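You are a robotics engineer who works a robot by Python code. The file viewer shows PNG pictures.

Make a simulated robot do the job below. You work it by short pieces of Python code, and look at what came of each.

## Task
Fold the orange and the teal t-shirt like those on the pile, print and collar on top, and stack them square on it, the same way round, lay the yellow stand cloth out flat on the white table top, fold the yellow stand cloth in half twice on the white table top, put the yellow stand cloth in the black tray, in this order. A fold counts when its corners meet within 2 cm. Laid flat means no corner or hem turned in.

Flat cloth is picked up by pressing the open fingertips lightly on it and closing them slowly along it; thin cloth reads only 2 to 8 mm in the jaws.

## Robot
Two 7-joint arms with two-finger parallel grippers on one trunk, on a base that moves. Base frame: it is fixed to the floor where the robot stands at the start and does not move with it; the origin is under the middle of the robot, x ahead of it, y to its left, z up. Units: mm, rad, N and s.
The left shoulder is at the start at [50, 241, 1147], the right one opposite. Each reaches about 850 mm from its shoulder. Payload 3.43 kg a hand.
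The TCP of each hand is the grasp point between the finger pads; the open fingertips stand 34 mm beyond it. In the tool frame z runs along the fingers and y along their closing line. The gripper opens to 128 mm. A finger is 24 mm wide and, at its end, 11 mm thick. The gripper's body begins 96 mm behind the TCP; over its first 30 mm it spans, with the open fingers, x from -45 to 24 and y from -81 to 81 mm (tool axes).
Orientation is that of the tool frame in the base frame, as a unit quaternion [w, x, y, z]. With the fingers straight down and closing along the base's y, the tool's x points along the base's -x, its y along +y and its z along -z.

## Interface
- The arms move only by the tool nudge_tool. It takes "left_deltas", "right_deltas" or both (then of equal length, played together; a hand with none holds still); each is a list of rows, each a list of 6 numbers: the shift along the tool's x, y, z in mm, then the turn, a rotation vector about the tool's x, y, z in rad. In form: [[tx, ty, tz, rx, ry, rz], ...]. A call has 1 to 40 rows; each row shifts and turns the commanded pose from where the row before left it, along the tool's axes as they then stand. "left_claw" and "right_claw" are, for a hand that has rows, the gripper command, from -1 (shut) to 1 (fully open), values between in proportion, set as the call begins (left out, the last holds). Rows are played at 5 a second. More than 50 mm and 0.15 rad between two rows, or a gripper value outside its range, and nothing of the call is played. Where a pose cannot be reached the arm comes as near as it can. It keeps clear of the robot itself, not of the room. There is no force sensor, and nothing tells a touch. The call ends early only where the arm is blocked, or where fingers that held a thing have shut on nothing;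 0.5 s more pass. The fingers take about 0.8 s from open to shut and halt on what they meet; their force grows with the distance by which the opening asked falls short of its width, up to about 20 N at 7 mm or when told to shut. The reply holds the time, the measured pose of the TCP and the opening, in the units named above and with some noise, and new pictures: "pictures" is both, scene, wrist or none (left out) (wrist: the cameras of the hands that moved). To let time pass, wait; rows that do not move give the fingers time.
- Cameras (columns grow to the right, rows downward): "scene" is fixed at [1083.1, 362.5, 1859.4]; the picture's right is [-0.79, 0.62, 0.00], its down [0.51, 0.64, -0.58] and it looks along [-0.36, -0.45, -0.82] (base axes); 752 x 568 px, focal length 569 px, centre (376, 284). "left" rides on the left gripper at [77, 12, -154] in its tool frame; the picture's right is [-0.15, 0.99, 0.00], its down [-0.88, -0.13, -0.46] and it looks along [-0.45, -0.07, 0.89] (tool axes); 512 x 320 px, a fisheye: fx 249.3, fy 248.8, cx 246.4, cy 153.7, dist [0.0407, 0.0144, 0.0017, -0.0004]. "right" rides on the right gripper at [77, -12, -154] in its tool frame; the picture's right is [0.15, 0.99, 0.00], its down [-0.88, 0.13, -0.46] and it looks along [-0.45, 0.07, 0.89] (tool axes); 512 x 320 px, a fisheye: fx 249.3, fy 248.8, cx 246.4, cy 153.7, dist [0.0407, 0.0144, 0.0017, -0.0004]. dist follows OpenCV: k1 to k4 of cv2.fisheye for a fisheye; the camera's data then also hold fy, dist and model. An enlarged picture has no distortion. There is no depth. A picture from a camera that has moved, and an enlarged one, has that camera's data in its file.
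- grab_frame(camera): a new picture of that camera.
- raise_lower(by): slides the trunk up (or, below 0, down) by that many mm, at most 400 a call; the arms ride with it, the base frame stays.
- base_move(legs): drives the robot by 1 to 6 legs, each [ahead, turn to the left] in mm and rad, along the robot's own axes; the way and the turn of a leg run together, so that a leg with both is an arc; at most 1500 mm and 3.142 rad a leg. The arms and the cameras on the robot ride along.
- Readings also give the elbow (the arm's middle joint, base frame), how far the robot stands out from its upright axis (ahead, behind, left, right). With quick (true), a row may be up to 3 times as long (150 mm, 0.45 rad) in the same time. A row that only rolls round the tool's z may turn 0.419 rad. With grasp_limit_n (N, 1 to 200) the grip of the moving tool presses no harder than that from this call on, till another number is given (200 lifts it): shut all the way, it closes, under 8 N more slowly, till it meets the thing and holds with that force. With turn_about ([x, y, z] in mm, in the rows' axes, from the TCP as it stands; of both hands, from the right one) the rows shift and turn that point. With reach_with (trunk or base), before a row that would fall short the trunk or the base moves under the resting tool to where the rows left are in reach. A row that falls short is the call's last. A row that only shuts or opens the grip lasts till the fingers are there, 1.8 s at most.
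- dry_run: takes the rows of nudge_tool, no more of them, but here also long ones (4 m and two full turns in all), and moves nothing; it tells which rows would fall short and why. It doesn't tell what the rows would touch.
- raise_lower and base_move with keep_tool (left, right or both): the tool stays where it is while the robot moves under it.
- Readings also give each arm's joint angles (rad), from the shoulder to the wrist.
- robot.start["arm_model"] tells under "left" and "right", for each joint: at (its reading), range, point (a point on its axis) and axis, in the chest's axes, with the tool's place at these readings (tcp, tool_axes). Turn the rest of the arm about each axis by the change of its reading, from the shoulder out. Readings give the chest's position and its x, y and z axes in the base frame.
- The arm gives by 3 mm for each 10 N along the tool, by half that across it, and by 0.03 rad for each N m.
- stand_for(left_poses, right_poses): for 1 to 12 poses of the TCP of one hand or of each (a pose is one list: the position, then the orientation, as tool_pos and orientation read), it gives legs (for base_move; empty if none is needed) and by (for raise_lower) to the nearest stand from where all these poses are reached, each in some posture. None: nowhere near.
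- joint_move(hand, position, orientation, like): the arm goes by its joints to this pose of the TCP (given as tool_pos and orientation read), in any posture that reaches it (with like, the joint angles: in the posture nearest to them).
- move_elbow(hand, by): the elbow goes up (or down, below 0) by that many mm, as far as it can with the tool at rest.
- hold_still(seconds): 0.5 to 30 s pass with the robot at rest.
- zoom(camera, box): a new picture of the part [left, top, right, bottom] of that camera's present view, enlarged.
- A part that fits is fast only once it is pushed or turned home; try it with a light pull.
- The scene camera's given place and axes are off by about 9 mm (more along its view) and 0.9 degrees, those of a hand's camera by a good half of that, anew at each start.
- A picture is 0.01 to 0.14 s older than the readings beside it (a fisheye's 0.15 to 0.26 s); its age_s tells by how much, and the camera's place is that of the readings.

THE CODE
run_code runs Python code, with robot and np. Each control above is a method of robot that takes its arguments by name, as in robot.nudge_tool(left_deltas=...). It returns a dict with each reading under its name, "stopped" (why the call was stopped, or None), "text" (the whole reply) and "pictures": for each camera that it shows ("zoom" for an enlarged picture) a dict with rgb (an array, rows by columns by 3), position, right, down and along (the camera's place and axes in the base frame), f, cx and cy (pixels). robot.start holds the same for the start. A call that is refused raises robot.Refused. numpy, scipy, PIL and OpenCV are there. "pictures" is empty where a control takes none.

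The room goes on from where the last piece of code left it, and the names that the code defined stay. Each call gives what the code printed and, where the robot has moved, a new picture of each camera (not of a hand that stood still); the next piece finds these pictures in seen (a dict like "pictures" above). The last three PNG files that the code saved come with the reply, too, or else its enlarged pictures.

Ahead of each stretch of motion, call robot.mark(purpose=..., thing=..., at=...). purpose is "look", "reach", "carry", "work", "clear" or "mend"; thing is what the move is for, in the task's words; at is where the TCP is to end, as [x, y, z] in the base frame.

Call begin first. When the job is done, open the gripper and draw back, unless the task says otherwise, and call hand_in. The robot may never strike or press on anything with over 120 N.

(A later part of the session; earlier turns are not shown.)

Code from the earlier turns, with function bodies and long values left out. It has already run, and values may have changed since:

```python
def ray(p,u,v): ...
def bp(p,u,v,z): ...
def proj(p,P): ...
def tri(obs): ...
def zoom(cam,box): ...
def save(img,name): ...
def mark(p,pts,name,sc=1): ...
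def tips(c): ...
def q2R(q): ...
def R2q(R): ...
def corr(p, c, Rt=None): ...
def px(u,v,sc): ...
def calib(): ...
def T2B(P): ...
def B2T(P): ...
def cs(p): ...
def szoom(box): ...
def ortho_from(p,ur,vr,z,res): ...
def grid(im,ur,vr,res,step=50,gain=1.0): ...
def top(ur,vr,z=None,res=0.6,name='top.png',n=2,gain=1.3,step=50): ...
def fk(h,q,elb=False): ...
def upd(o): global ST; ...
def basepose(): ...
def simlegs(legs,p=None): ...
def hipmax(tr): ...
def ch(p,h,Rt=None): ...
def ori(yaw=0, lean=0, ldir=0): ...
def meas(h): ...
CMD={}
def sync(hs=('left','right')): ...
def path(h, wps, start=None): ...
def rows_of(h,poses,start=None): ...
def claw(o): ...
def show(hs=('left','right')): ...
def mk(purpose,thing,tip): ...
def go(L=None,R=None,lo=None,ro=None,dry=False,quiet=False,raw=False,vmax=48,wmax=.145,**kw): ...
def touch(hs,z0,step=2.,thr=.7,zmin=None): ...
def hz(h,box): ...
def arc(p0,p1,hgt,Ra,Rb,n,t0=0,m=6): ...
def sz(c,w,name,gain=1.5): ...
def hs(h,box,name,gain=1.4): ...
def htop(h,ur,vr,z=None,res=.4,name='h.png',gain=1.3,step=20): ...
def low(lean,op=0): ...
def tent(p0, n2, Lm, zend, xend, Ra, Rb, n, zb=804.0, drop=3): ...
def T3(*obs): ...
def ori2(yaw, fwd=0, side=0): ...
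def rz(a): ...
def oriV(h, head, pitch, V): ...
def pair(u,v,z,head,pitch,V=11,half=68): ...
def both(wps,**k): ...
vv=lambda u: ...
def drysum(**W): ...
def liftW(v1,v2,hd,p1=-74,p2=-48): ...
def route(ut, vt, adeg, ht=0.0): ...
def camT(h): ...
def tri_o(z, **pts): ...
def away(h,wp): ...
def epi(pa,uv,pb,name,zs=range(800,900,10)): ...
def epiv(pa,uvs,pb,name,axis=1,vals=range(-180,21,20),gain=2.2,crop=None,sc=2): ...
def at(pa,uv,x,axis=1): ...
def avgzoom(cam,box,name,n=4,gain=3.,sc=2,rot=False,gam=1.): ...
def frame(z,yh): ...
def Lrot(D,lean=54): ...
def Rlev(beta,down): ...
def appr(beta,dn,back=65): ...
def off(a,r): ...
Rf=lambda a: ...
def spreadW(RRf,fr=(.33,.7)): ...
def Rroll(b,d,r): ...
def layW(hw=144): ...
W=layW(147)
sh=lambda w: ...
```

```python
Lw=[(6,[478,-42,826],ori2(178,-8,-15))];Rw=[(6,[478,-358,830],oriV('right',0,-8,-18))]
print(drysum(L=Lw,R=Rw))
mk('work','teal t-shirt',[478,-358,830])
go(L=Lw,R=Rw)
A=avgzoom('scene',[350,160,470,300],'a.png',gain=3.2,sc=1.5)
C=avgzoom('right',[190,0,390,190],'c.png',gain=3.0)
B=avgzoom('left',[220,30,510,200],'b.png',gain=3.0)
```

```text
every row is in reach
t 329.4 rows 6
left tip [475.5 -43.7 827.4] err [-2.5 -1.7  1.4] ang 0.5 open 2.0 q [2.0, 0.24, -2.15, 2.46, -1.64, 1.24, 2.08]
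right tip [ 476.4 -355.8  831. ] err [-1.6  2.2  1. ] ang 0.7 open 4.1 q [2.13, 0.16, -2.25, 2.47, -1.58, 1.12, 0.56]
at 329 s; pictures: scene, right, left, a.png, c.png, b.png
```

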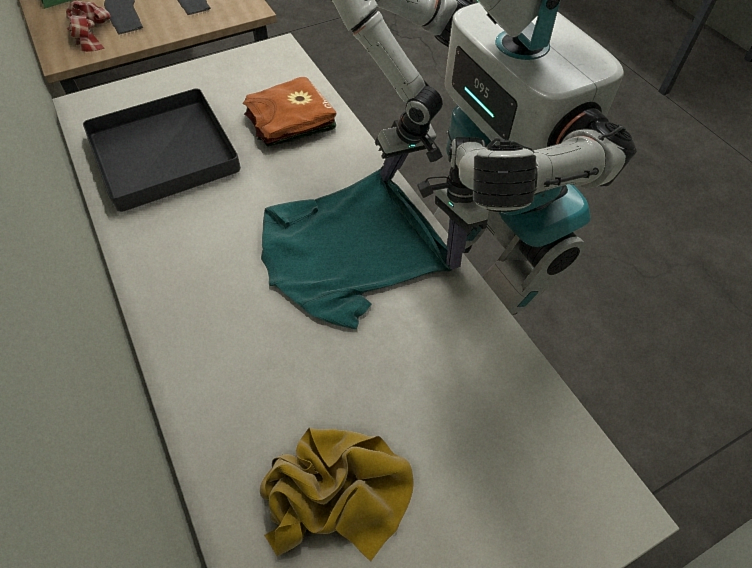

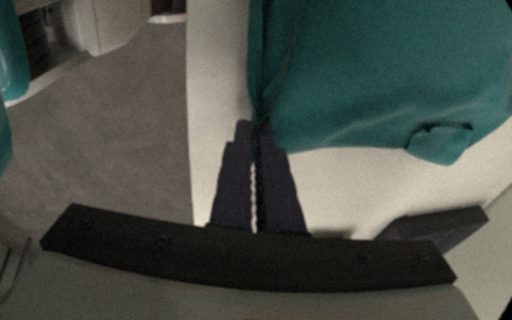

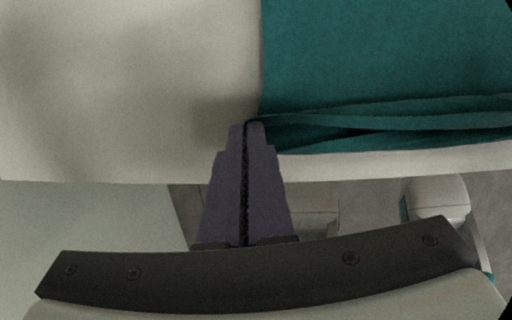

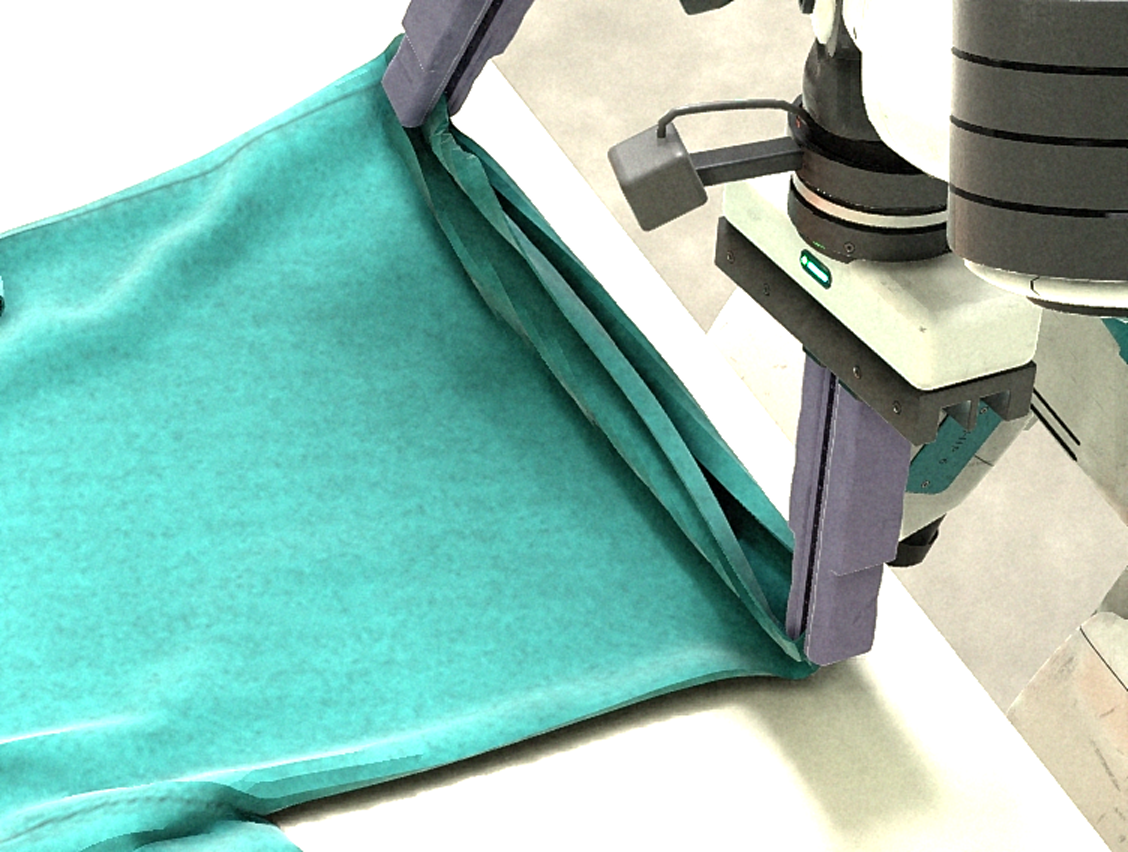

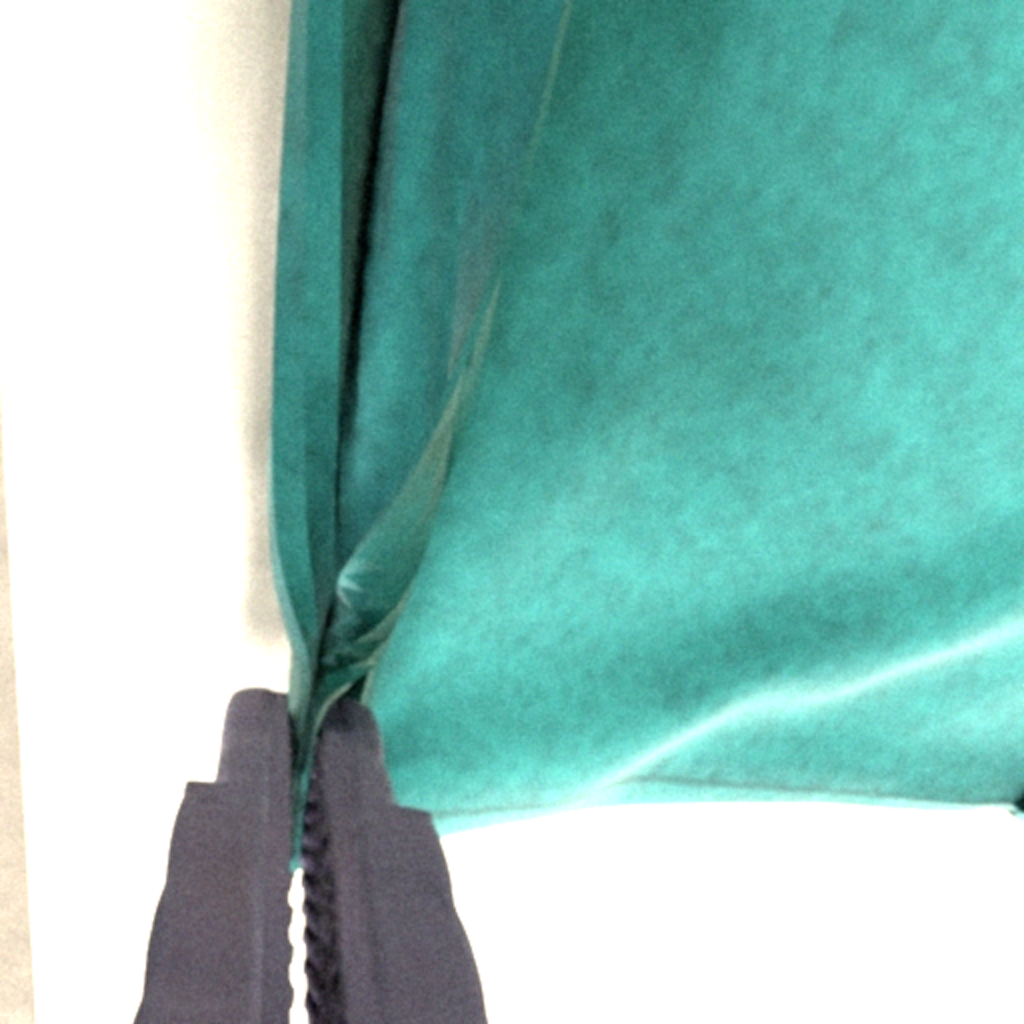

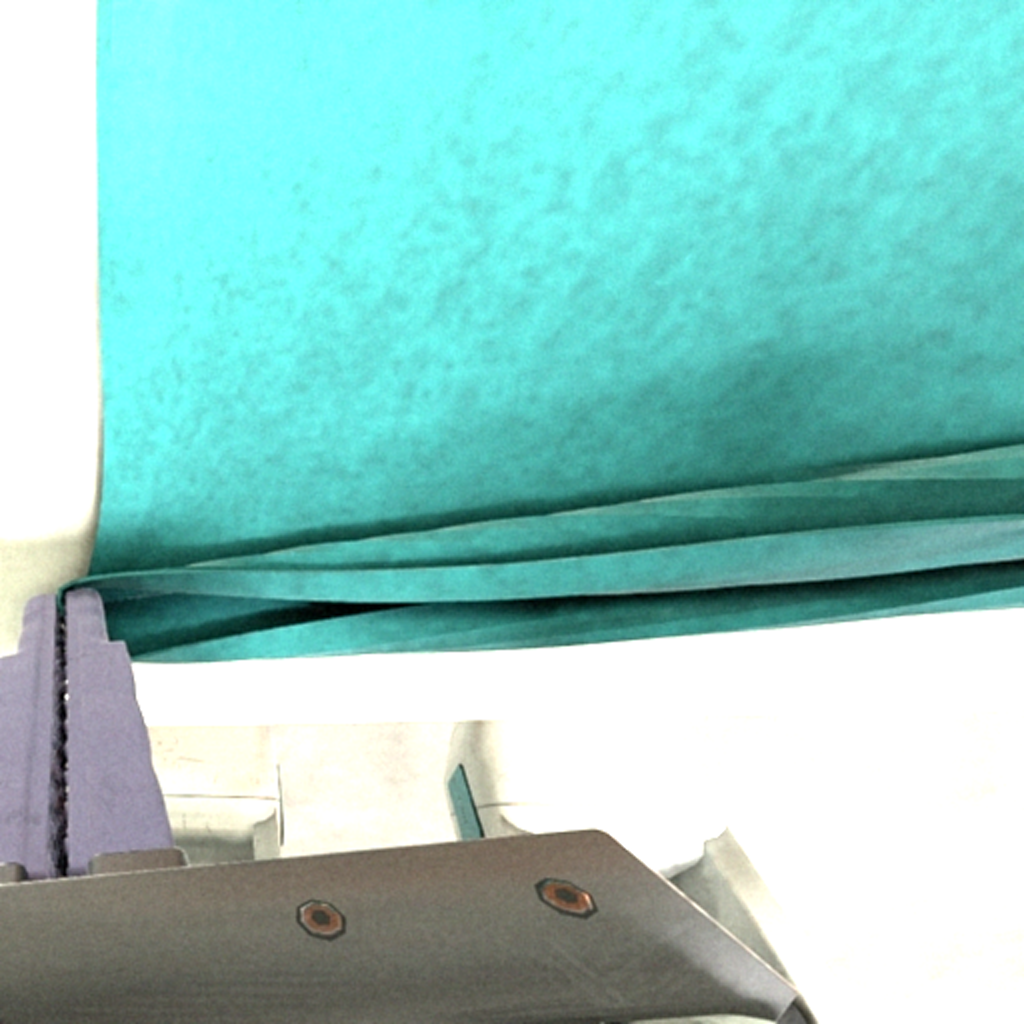

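```python
Lw=[(5,[478,-57,814],ori2(178,-10,-15))];Rw=[(5,[478,-338,815],oriV('right',0,-10,-15))]
print(drysum(L=Lw,R=Rw))
go(L=Lw,R=Rw,quiet=True)
mk('clear','teal t-shirt',[470,-340,900])
go(L=[(3,None,None)],R=[(3,None,None)],lo=14,ro=30,quiet=True)
Lw=[(3,[470,-58,850],None),(8,[500,-70,930],ori2(178,0,-10))];Rw=[(3,[466,-338,850],None),(8,[500,-330,930],oriV('right',0,0,-10))]
print(drysum(L=Lw,R=Rw))
go(L=Lw[:1],R=Rw[:1])
top([410,930],[-470,50],name='a.png',gain=2.4,res=.55)
```

```text
every row is in reach
every row is in reach
t 333.2 rows 3
left tip [467.3 -58.  851.7] err [-2.7 -0.   1.7] ang 0.2 open 13.9 q [2.05, 0.18, -2.05, 2.48, -1.55, 1.29, 2.14]
right tip [ 464.8 -336.6  850.9] err [-1.2  1.4  0.9] ang 0.4 open 30.3 q [2.18, 0.14, -2.15, 2.51, -1.52, 1.14, 0.63]
at 333 s; pictures: scene, right, left, a.png
```

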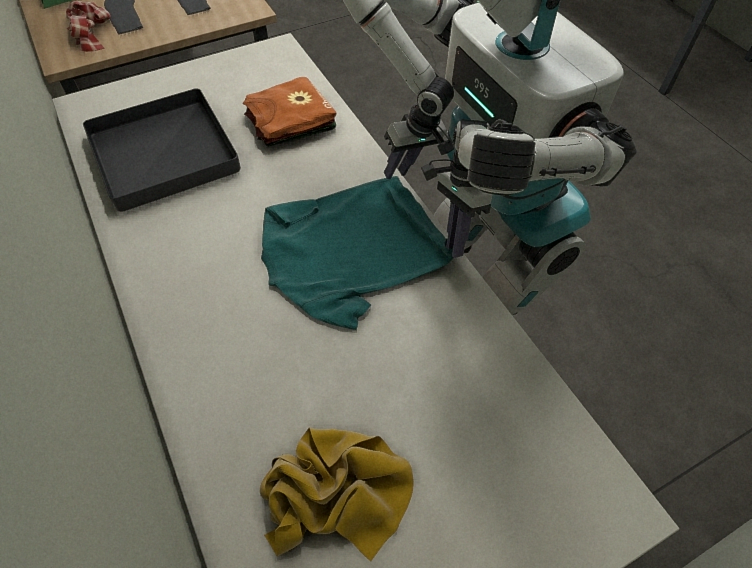

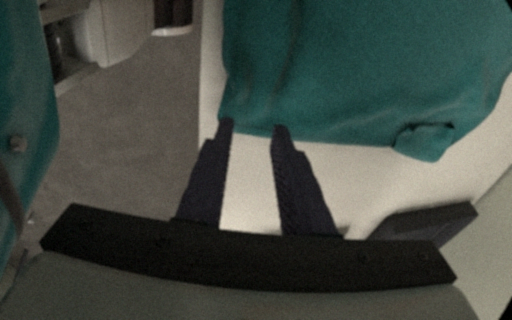

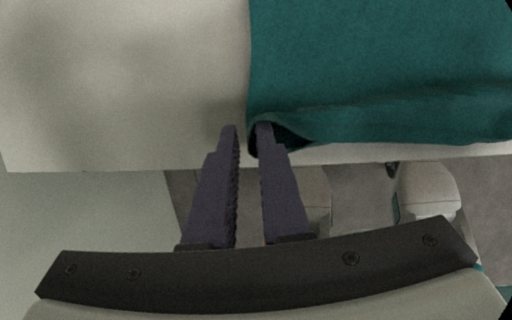

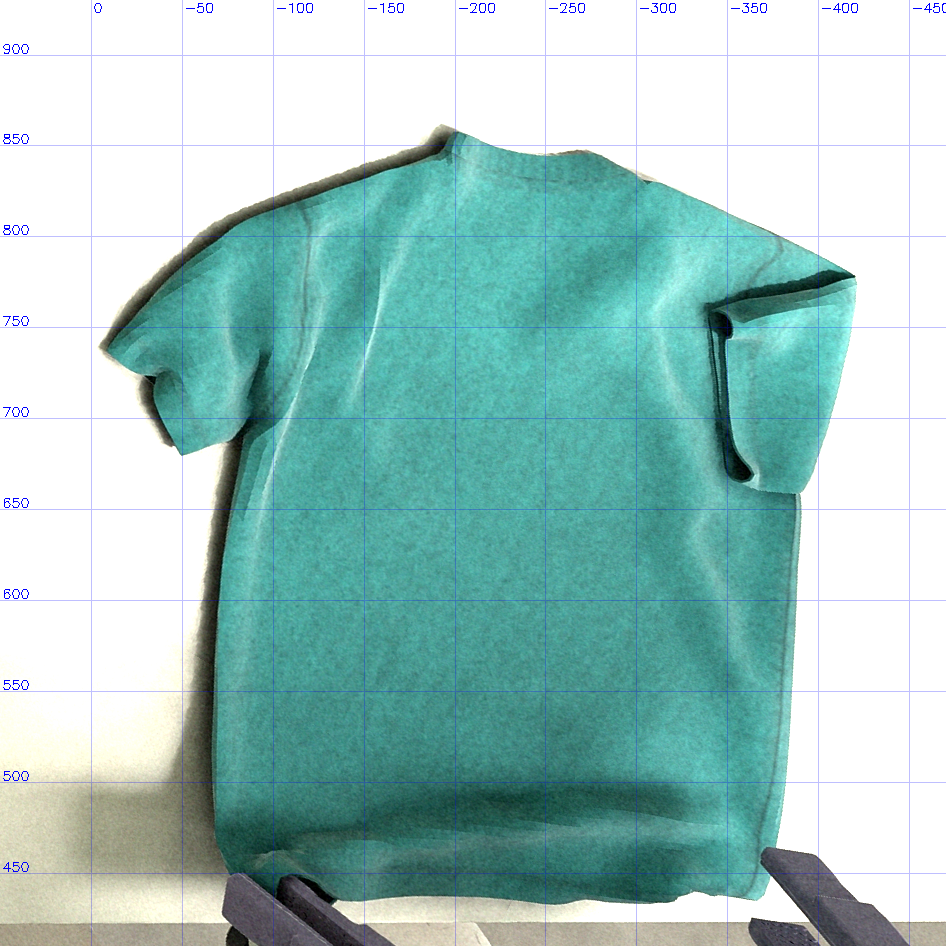

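```python
A=avgzoom('scene',[410,215,490,285],'a.png',gain=3.2,sc=1.2)
B=avgzoom('left',[200,70,350,190],'b.png',gain=3.0)
```

```text
at 333 s; pictures: a.png, b.png
```

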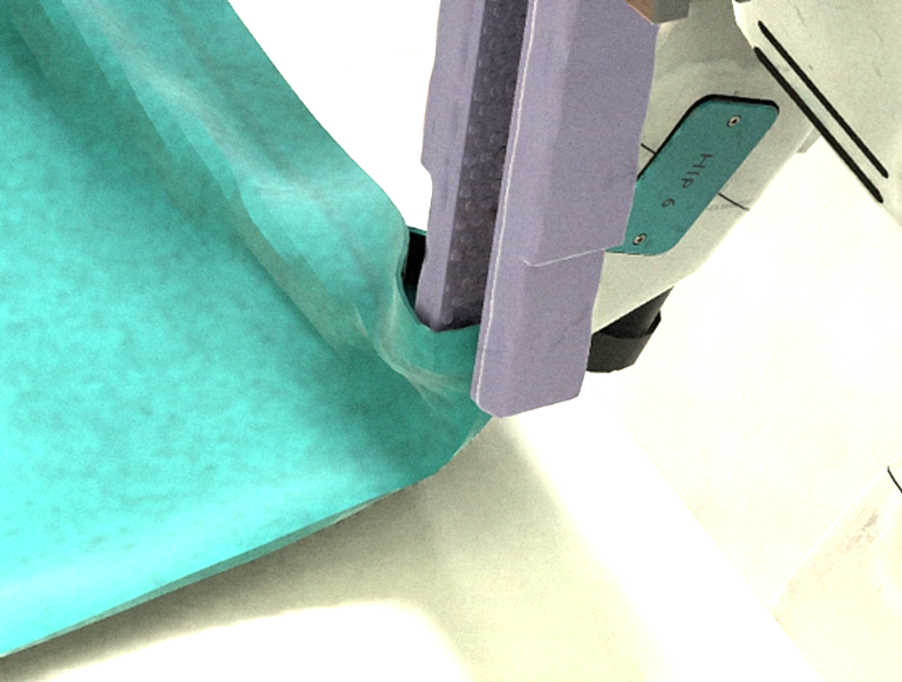

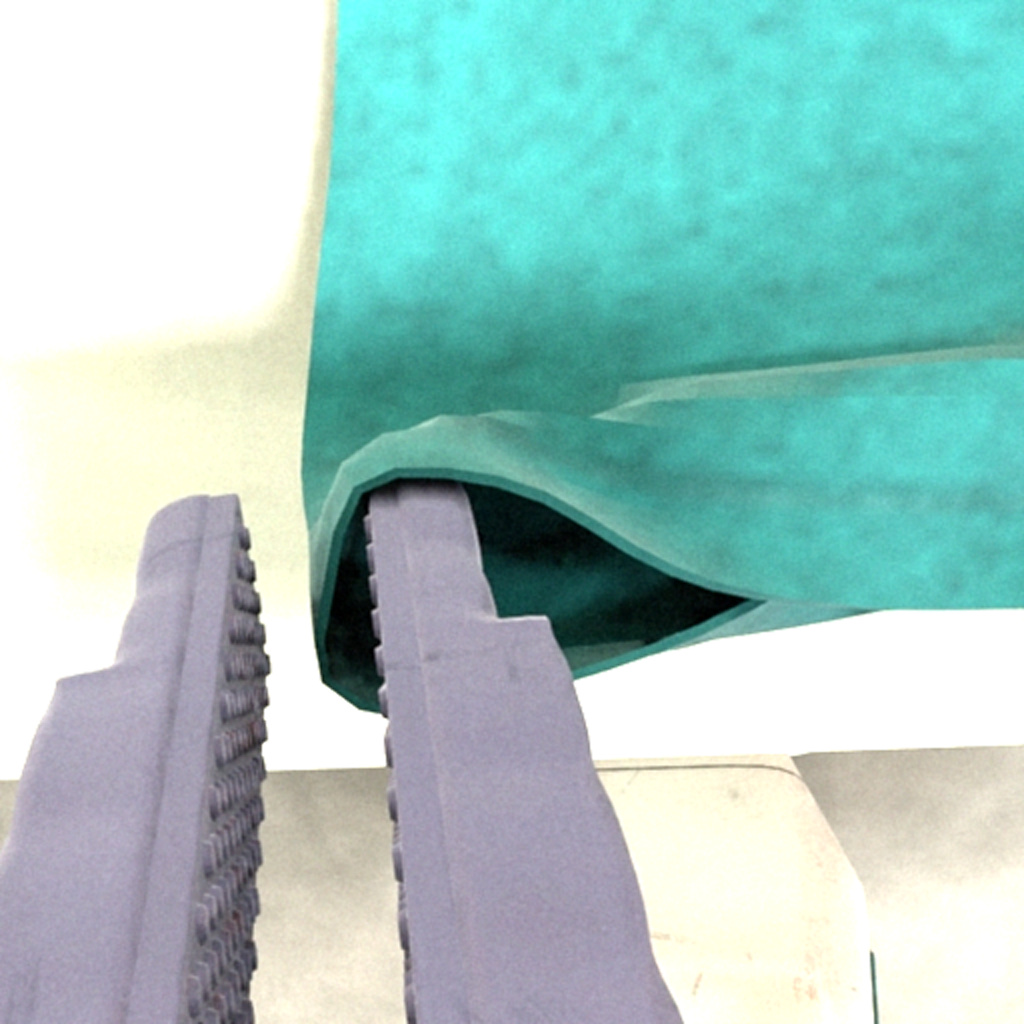

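```python
Lw=[(2,[460,-58,872],ori2(178,-6,-15)),(6,[520,-50,915],ori2(188,-5,-5)),(13,[715,-22,872],ori(212,8,120))]
Rw=[(2,[470,-338,872],None),(6,[530,-335,915],ori2(-125,-5,12)),(13,[730,-320,872],ori(-180,25,90))]
print(drysum(L=Lw,R=Rw))
mk('reach','teal t-shirt',[715,-22,872])
go(L=Lw,R=Rw,lo=28,ro=28)
top([410,930],[-470,50],name='a.png',gain=2.4,res=.55)
htop('left',[660,860],[-170,30],res=.25,name='b.png',gain=2.6)
htop('right',[620,820],[-450,-250],res=.25,name='c.png',gain=2.6)
```

```text
every row is in reach
t 337.0 rows 16
left tip [712.4 -22.3 874. ] err [-2.6 -0.3  2. ] ang 0.4 open 27.9 q [1.91, 0.69, -2.04, 1.73, -1.33, 1.16, 1.5]
right tip [ 727.8 -319.6  874. ] err [-2.2  0.4  2. ] ang 0.5 open 27.2 q [1.93, 0.03, -2.23, 1.28, -1.22, 1.49, 1.06]
at 337 s; pictures: scene, right, left, a.png, b.png, c.png
```

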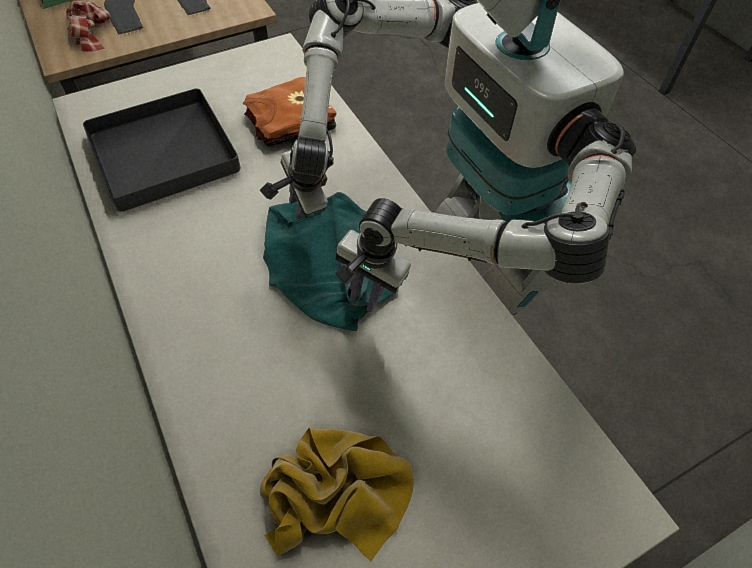

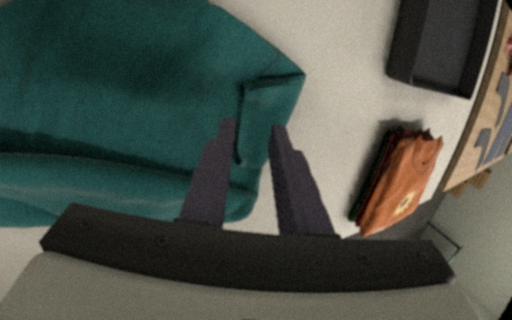

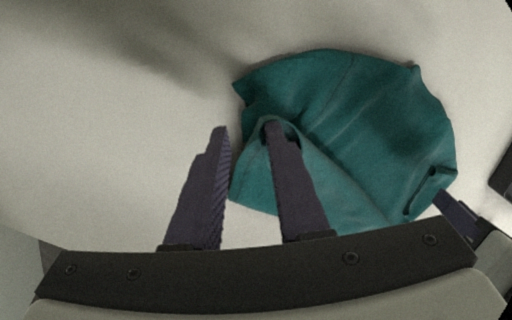

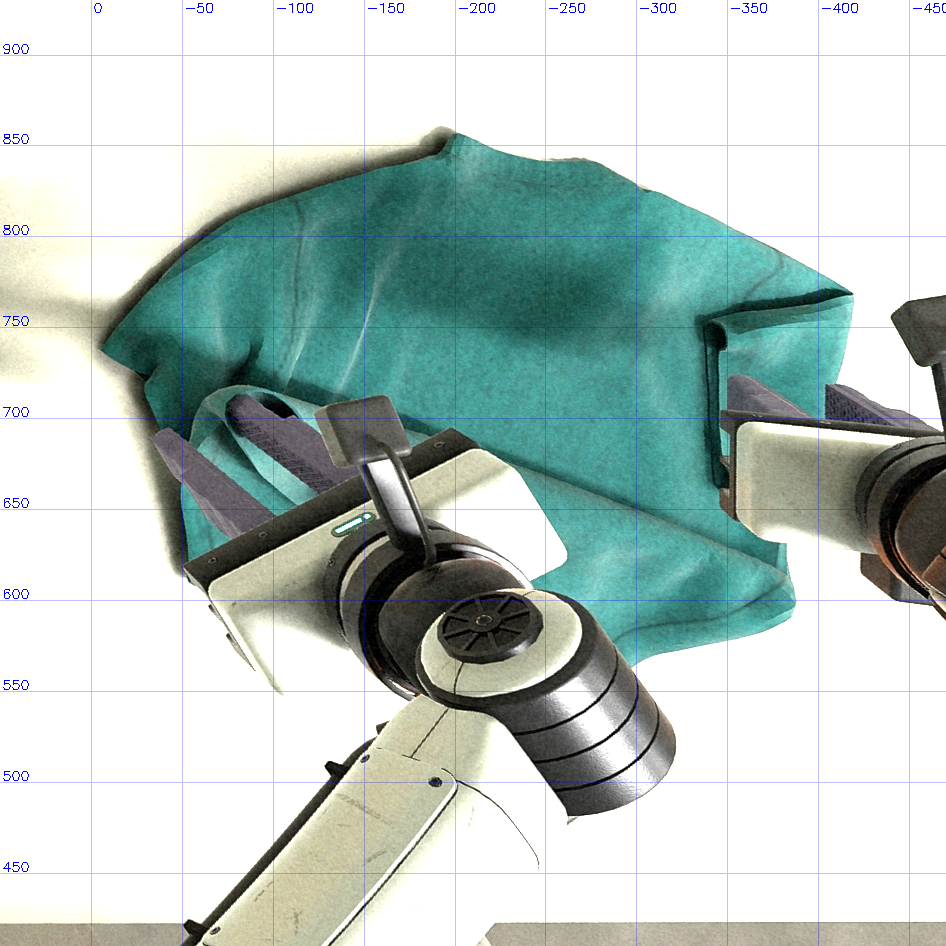

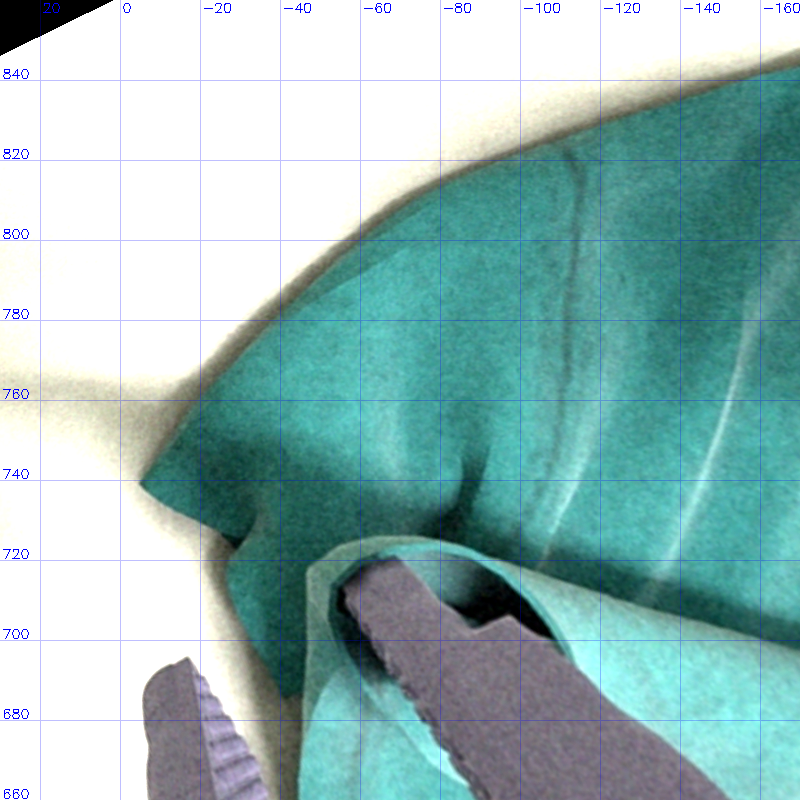

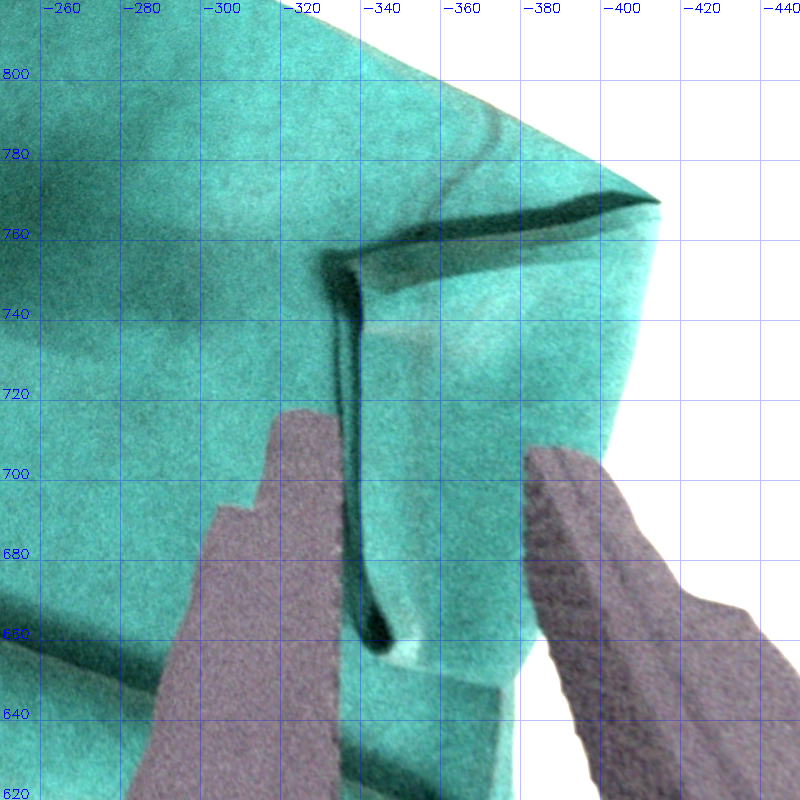

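```python
B=avgzoom('left',[200,90,340,210],'b.png',gain=2.6)
A=avgzoom('scene',[290,170,430,335],'a.png',gain=3.0,sc=1.5)
C=avgzoom('right',[0,100,300,260],'c.png',gain=3.0)
```

```text
at 337 s; pictures: b.png, a.png, c.png
```

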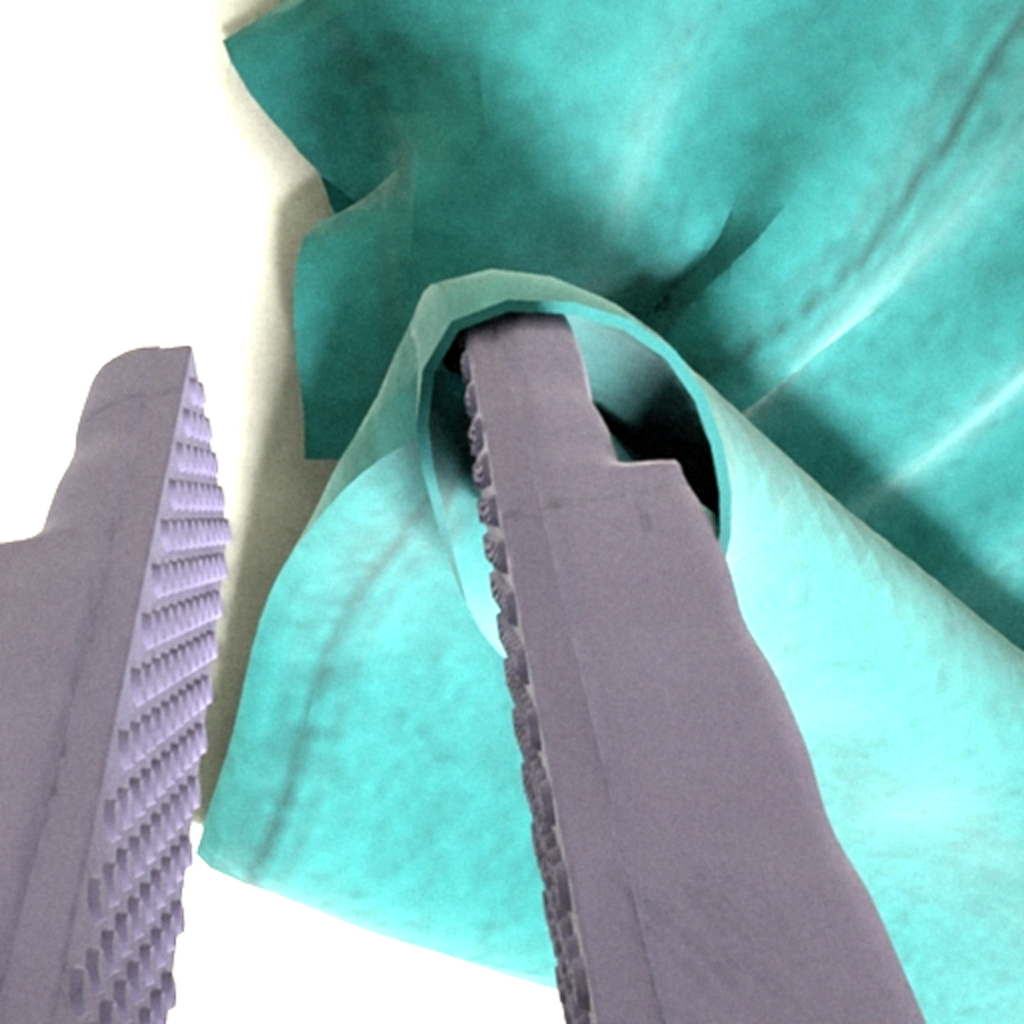

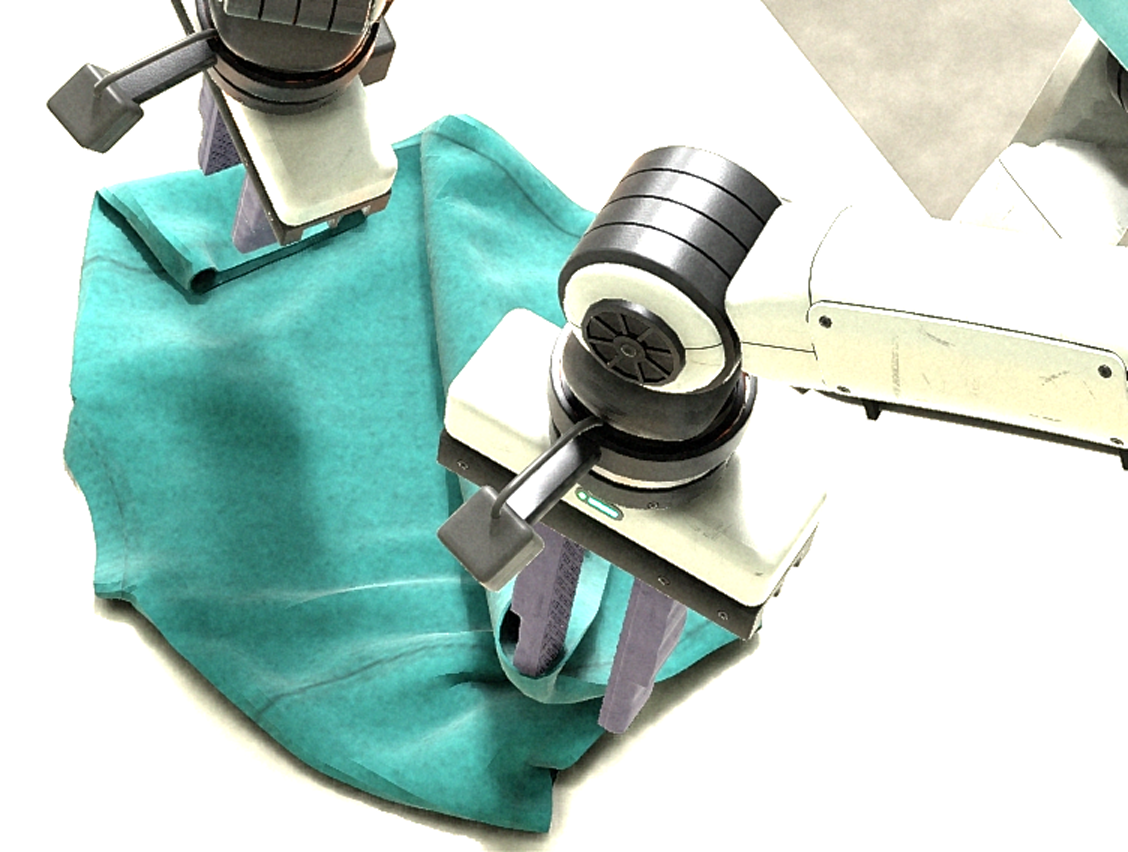

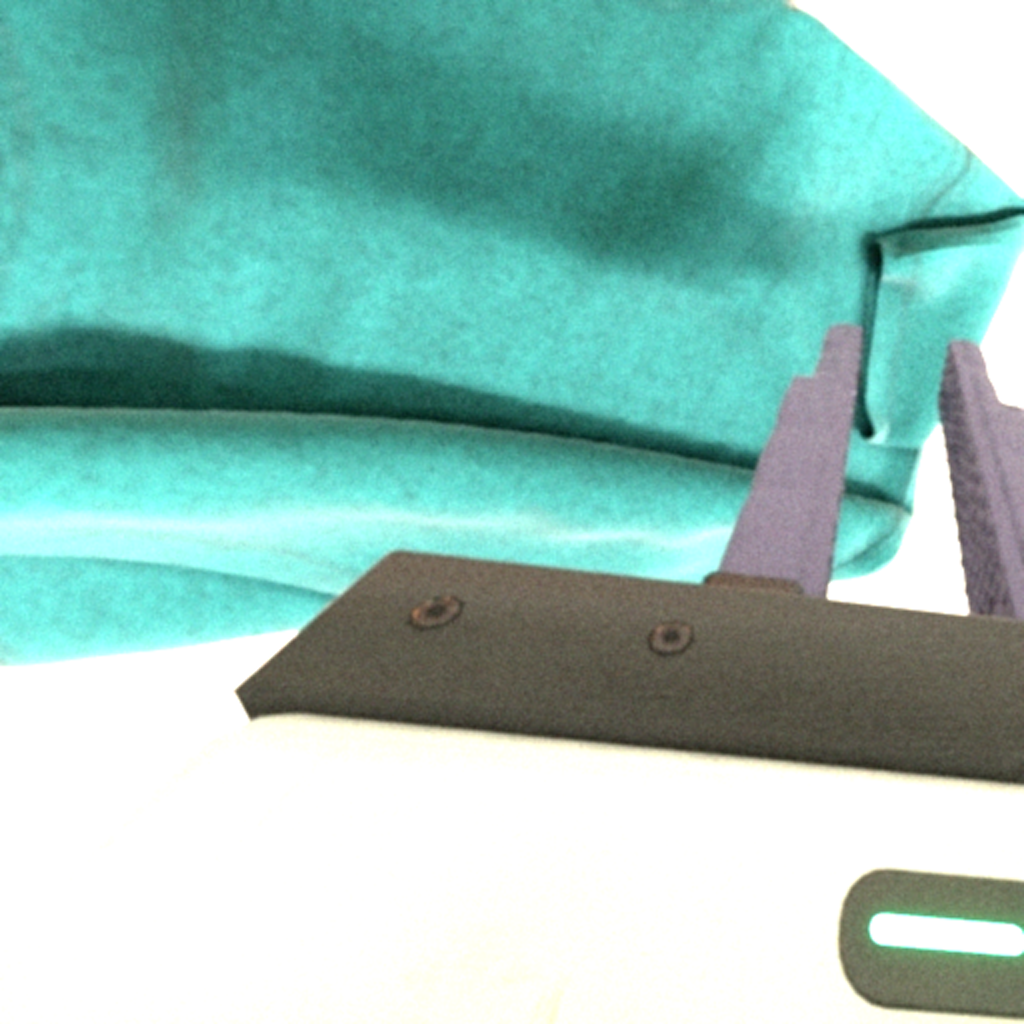

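```python
p,Q=CMD['left'];yin=Q[:,1]*(1 if Q[1,1]<0 else -1);print(yin)
mk('mend','teal t-shirt',p+yin*13)
go(L=[(1,None,None),(5,p+yin*13+[-3,0,-5],None),(7,None,None)],lo=0,grasp_limit_n=15)
B=avgzoom('left',[190,90,330,210],'b.png',gain=2.6)
```

```text
[ 0.5 -0.8  0.1]
t 339.8 rows 7
left tip [716.5 -33.2 870.8] err [-2.3 -0.2  2. ] ang 0.1 open 2.0 q [1.9, 0.65, -2.03, 1.7, -1.33, 1.15, 1.51]
at 340 s; pictures: scene, left, b.png
```

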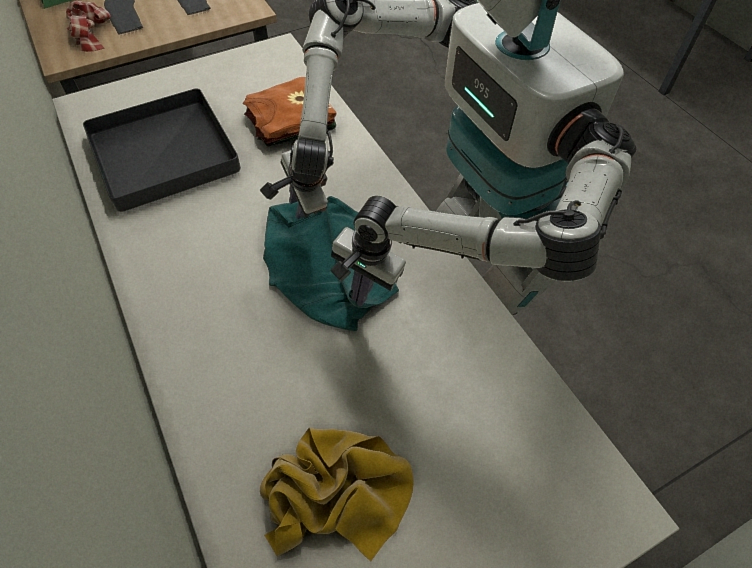

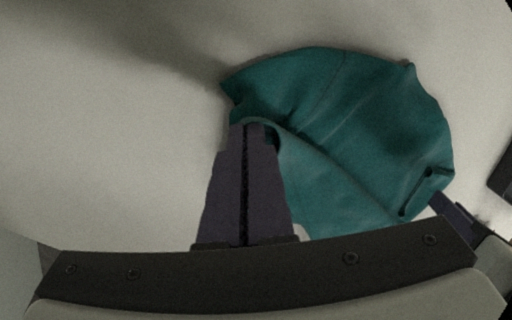

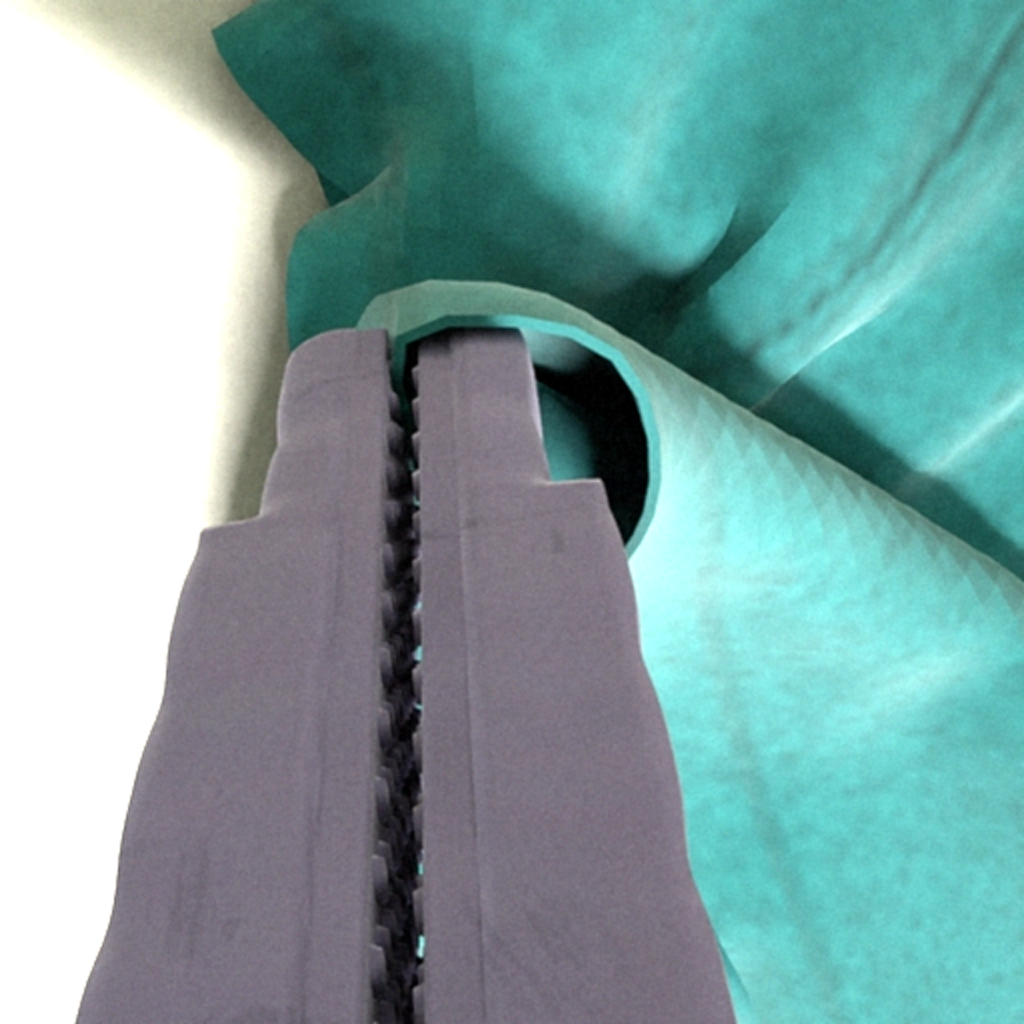

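```python
Lw=[(5,[620,-45,935],ori(200,3,120)),(9,[535,-55,900],ori2(188,-6,-8)),(14,[470,-60,835],ori2(178,-8,-15))]
print(drysum(L=Lw))
mk('mend','teal t-shirt',[470,-60,835])
go(L=Lw)
top([410,930],[-470,50],name='a.png',gain=2.4,res=.55)
```

```text
every row is in reach
t 343.3 rows 14
left tip [467.5 -60.1 836.7] err [-2.5 -0.1  1.7] ang 0.3 open 2.0 q [1.98, 0.19, -2.08, 2.44, -1.58, 1.29, 2.1]
at 344 s; pictures: scene, left, a.png
```

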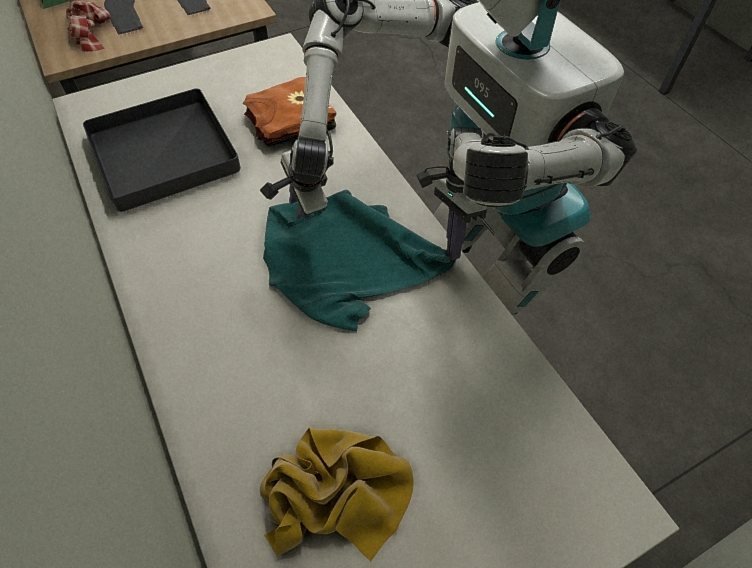

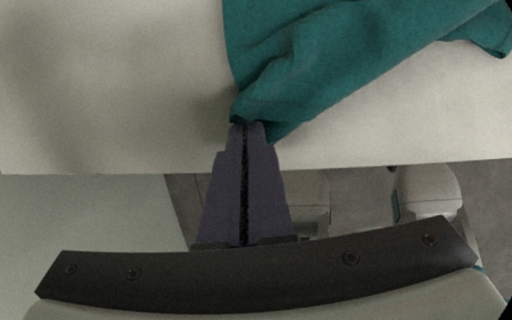

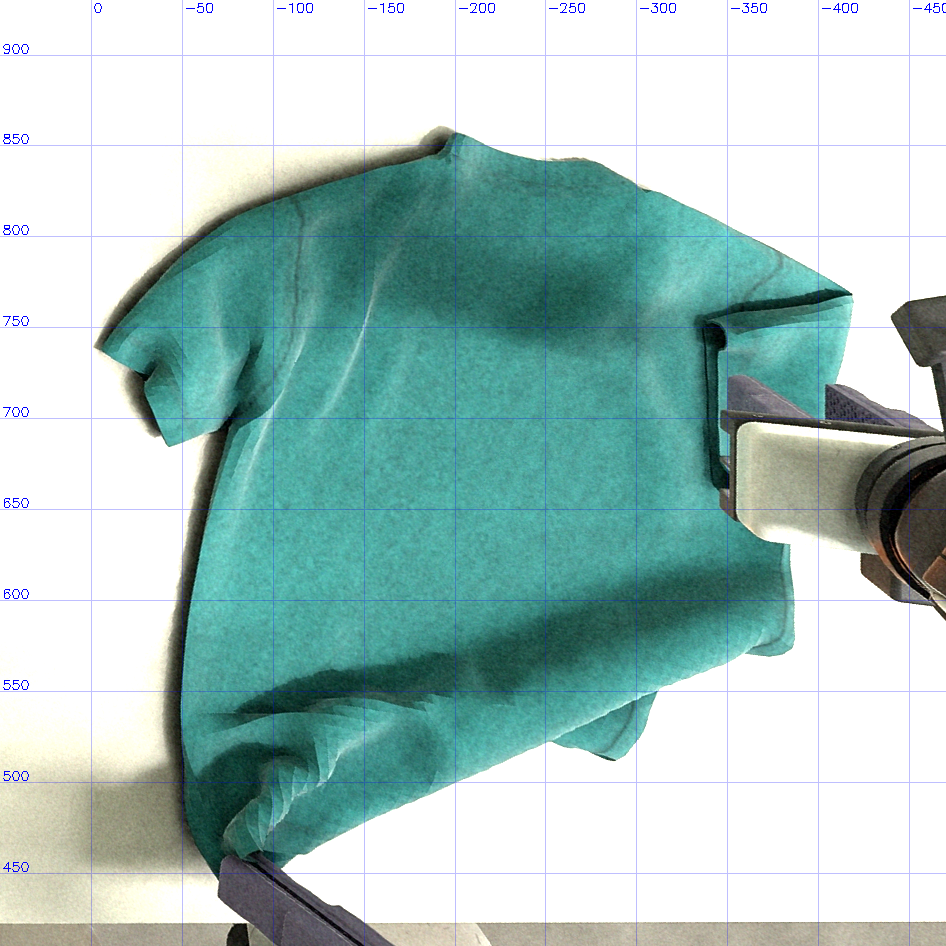

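```python
htop('left',[470,630],[-400,-200],res=.2,name='b.png',gain=2.8,z=806)
top([470,630],[-400,-200],name='a.png',gain=2.8,res=.2,n=1,step=20,z=806)
A=avgzoom('scene',[335,175,415,240],'c.png',gain=3.0,sc=1.2)
```

```text
at 344 s; pictures: b.png, a.png, c.png
```

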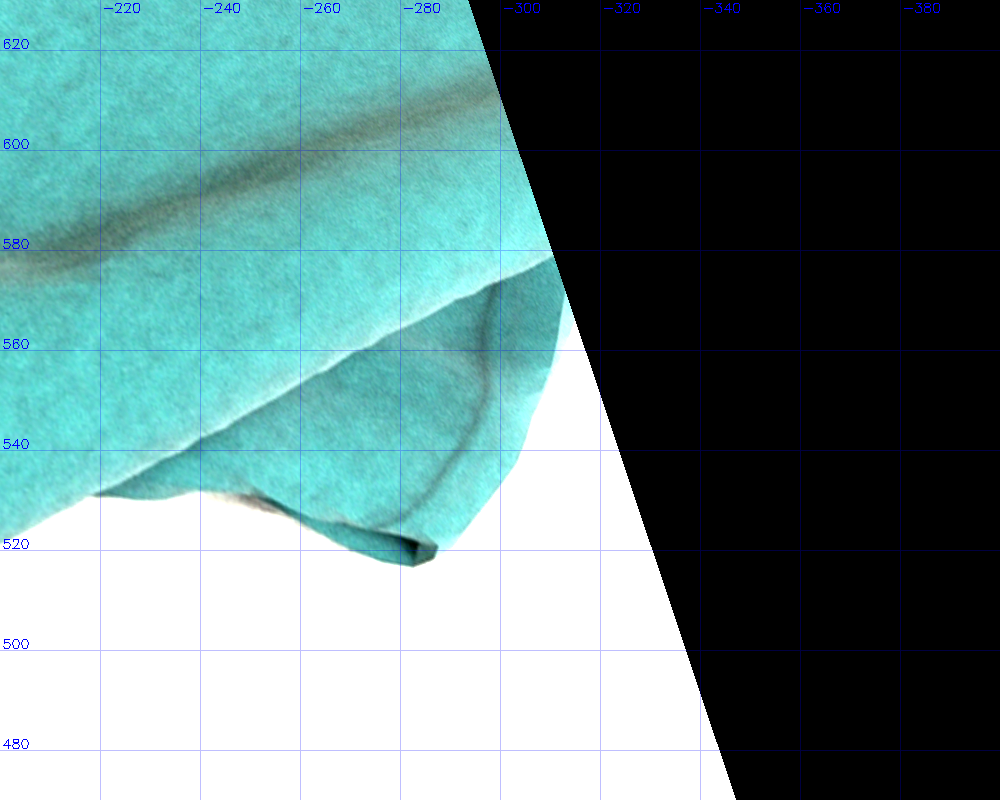

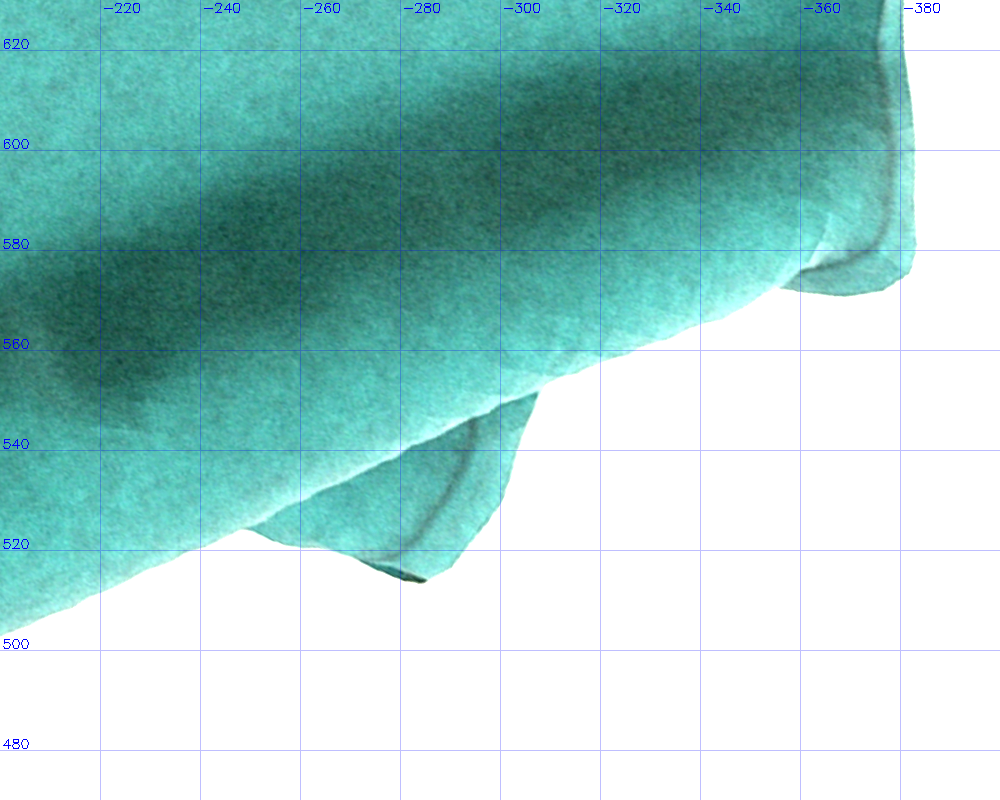

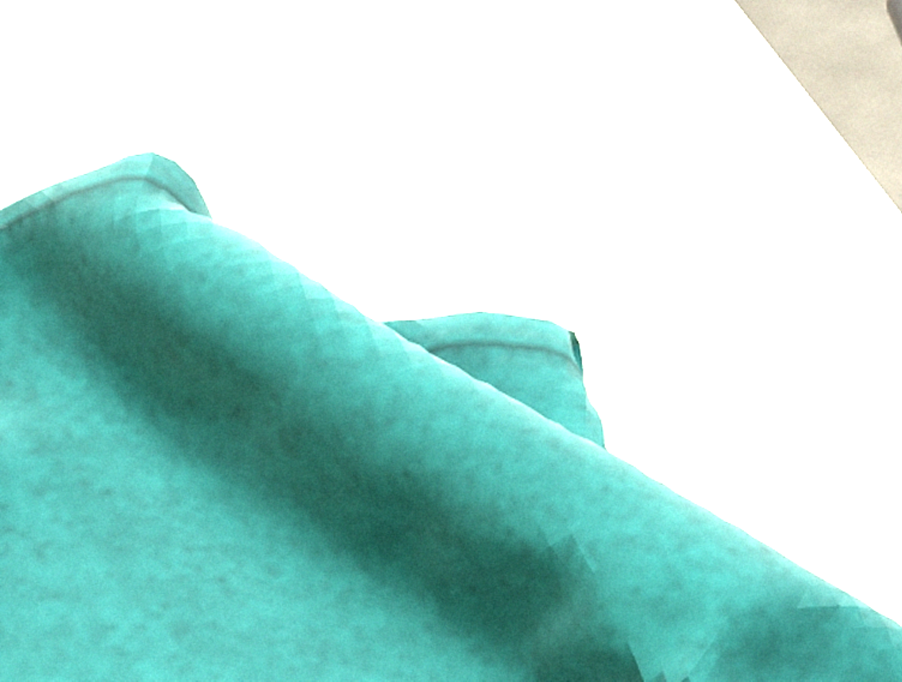

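```python
upd(robot.hold_still(seconds=.5));sync(['left','right'])
Rc=oriV('right',-20,-8,0)
Rw=[(6,[590,-300,880],ori2(-135,-4,8)),(11,[527,-280,828],Rc),(14,[531,-281,804.5],Rc)]
print(drysum(R=Rw))
mk('mend','teal t-shirt',[531,-281,804])
go(R=Rw,ro=26,grasp_limit_n=6)
C=avgzoom('right',[190,60,330,190],'c.png',gain=3.0)
```

```text
every row is in reach
t 348.1 rows 14
right tip [ 531.6 -281.4  805. ] err [ 0.6 -0.4  0.5] ang 0.2 open 26.2 q [1.95, 0.3, -2.19, 2.29, -1.73, 1.05, 0.73]
at 348 s; pictures: scene, right, c.png
```

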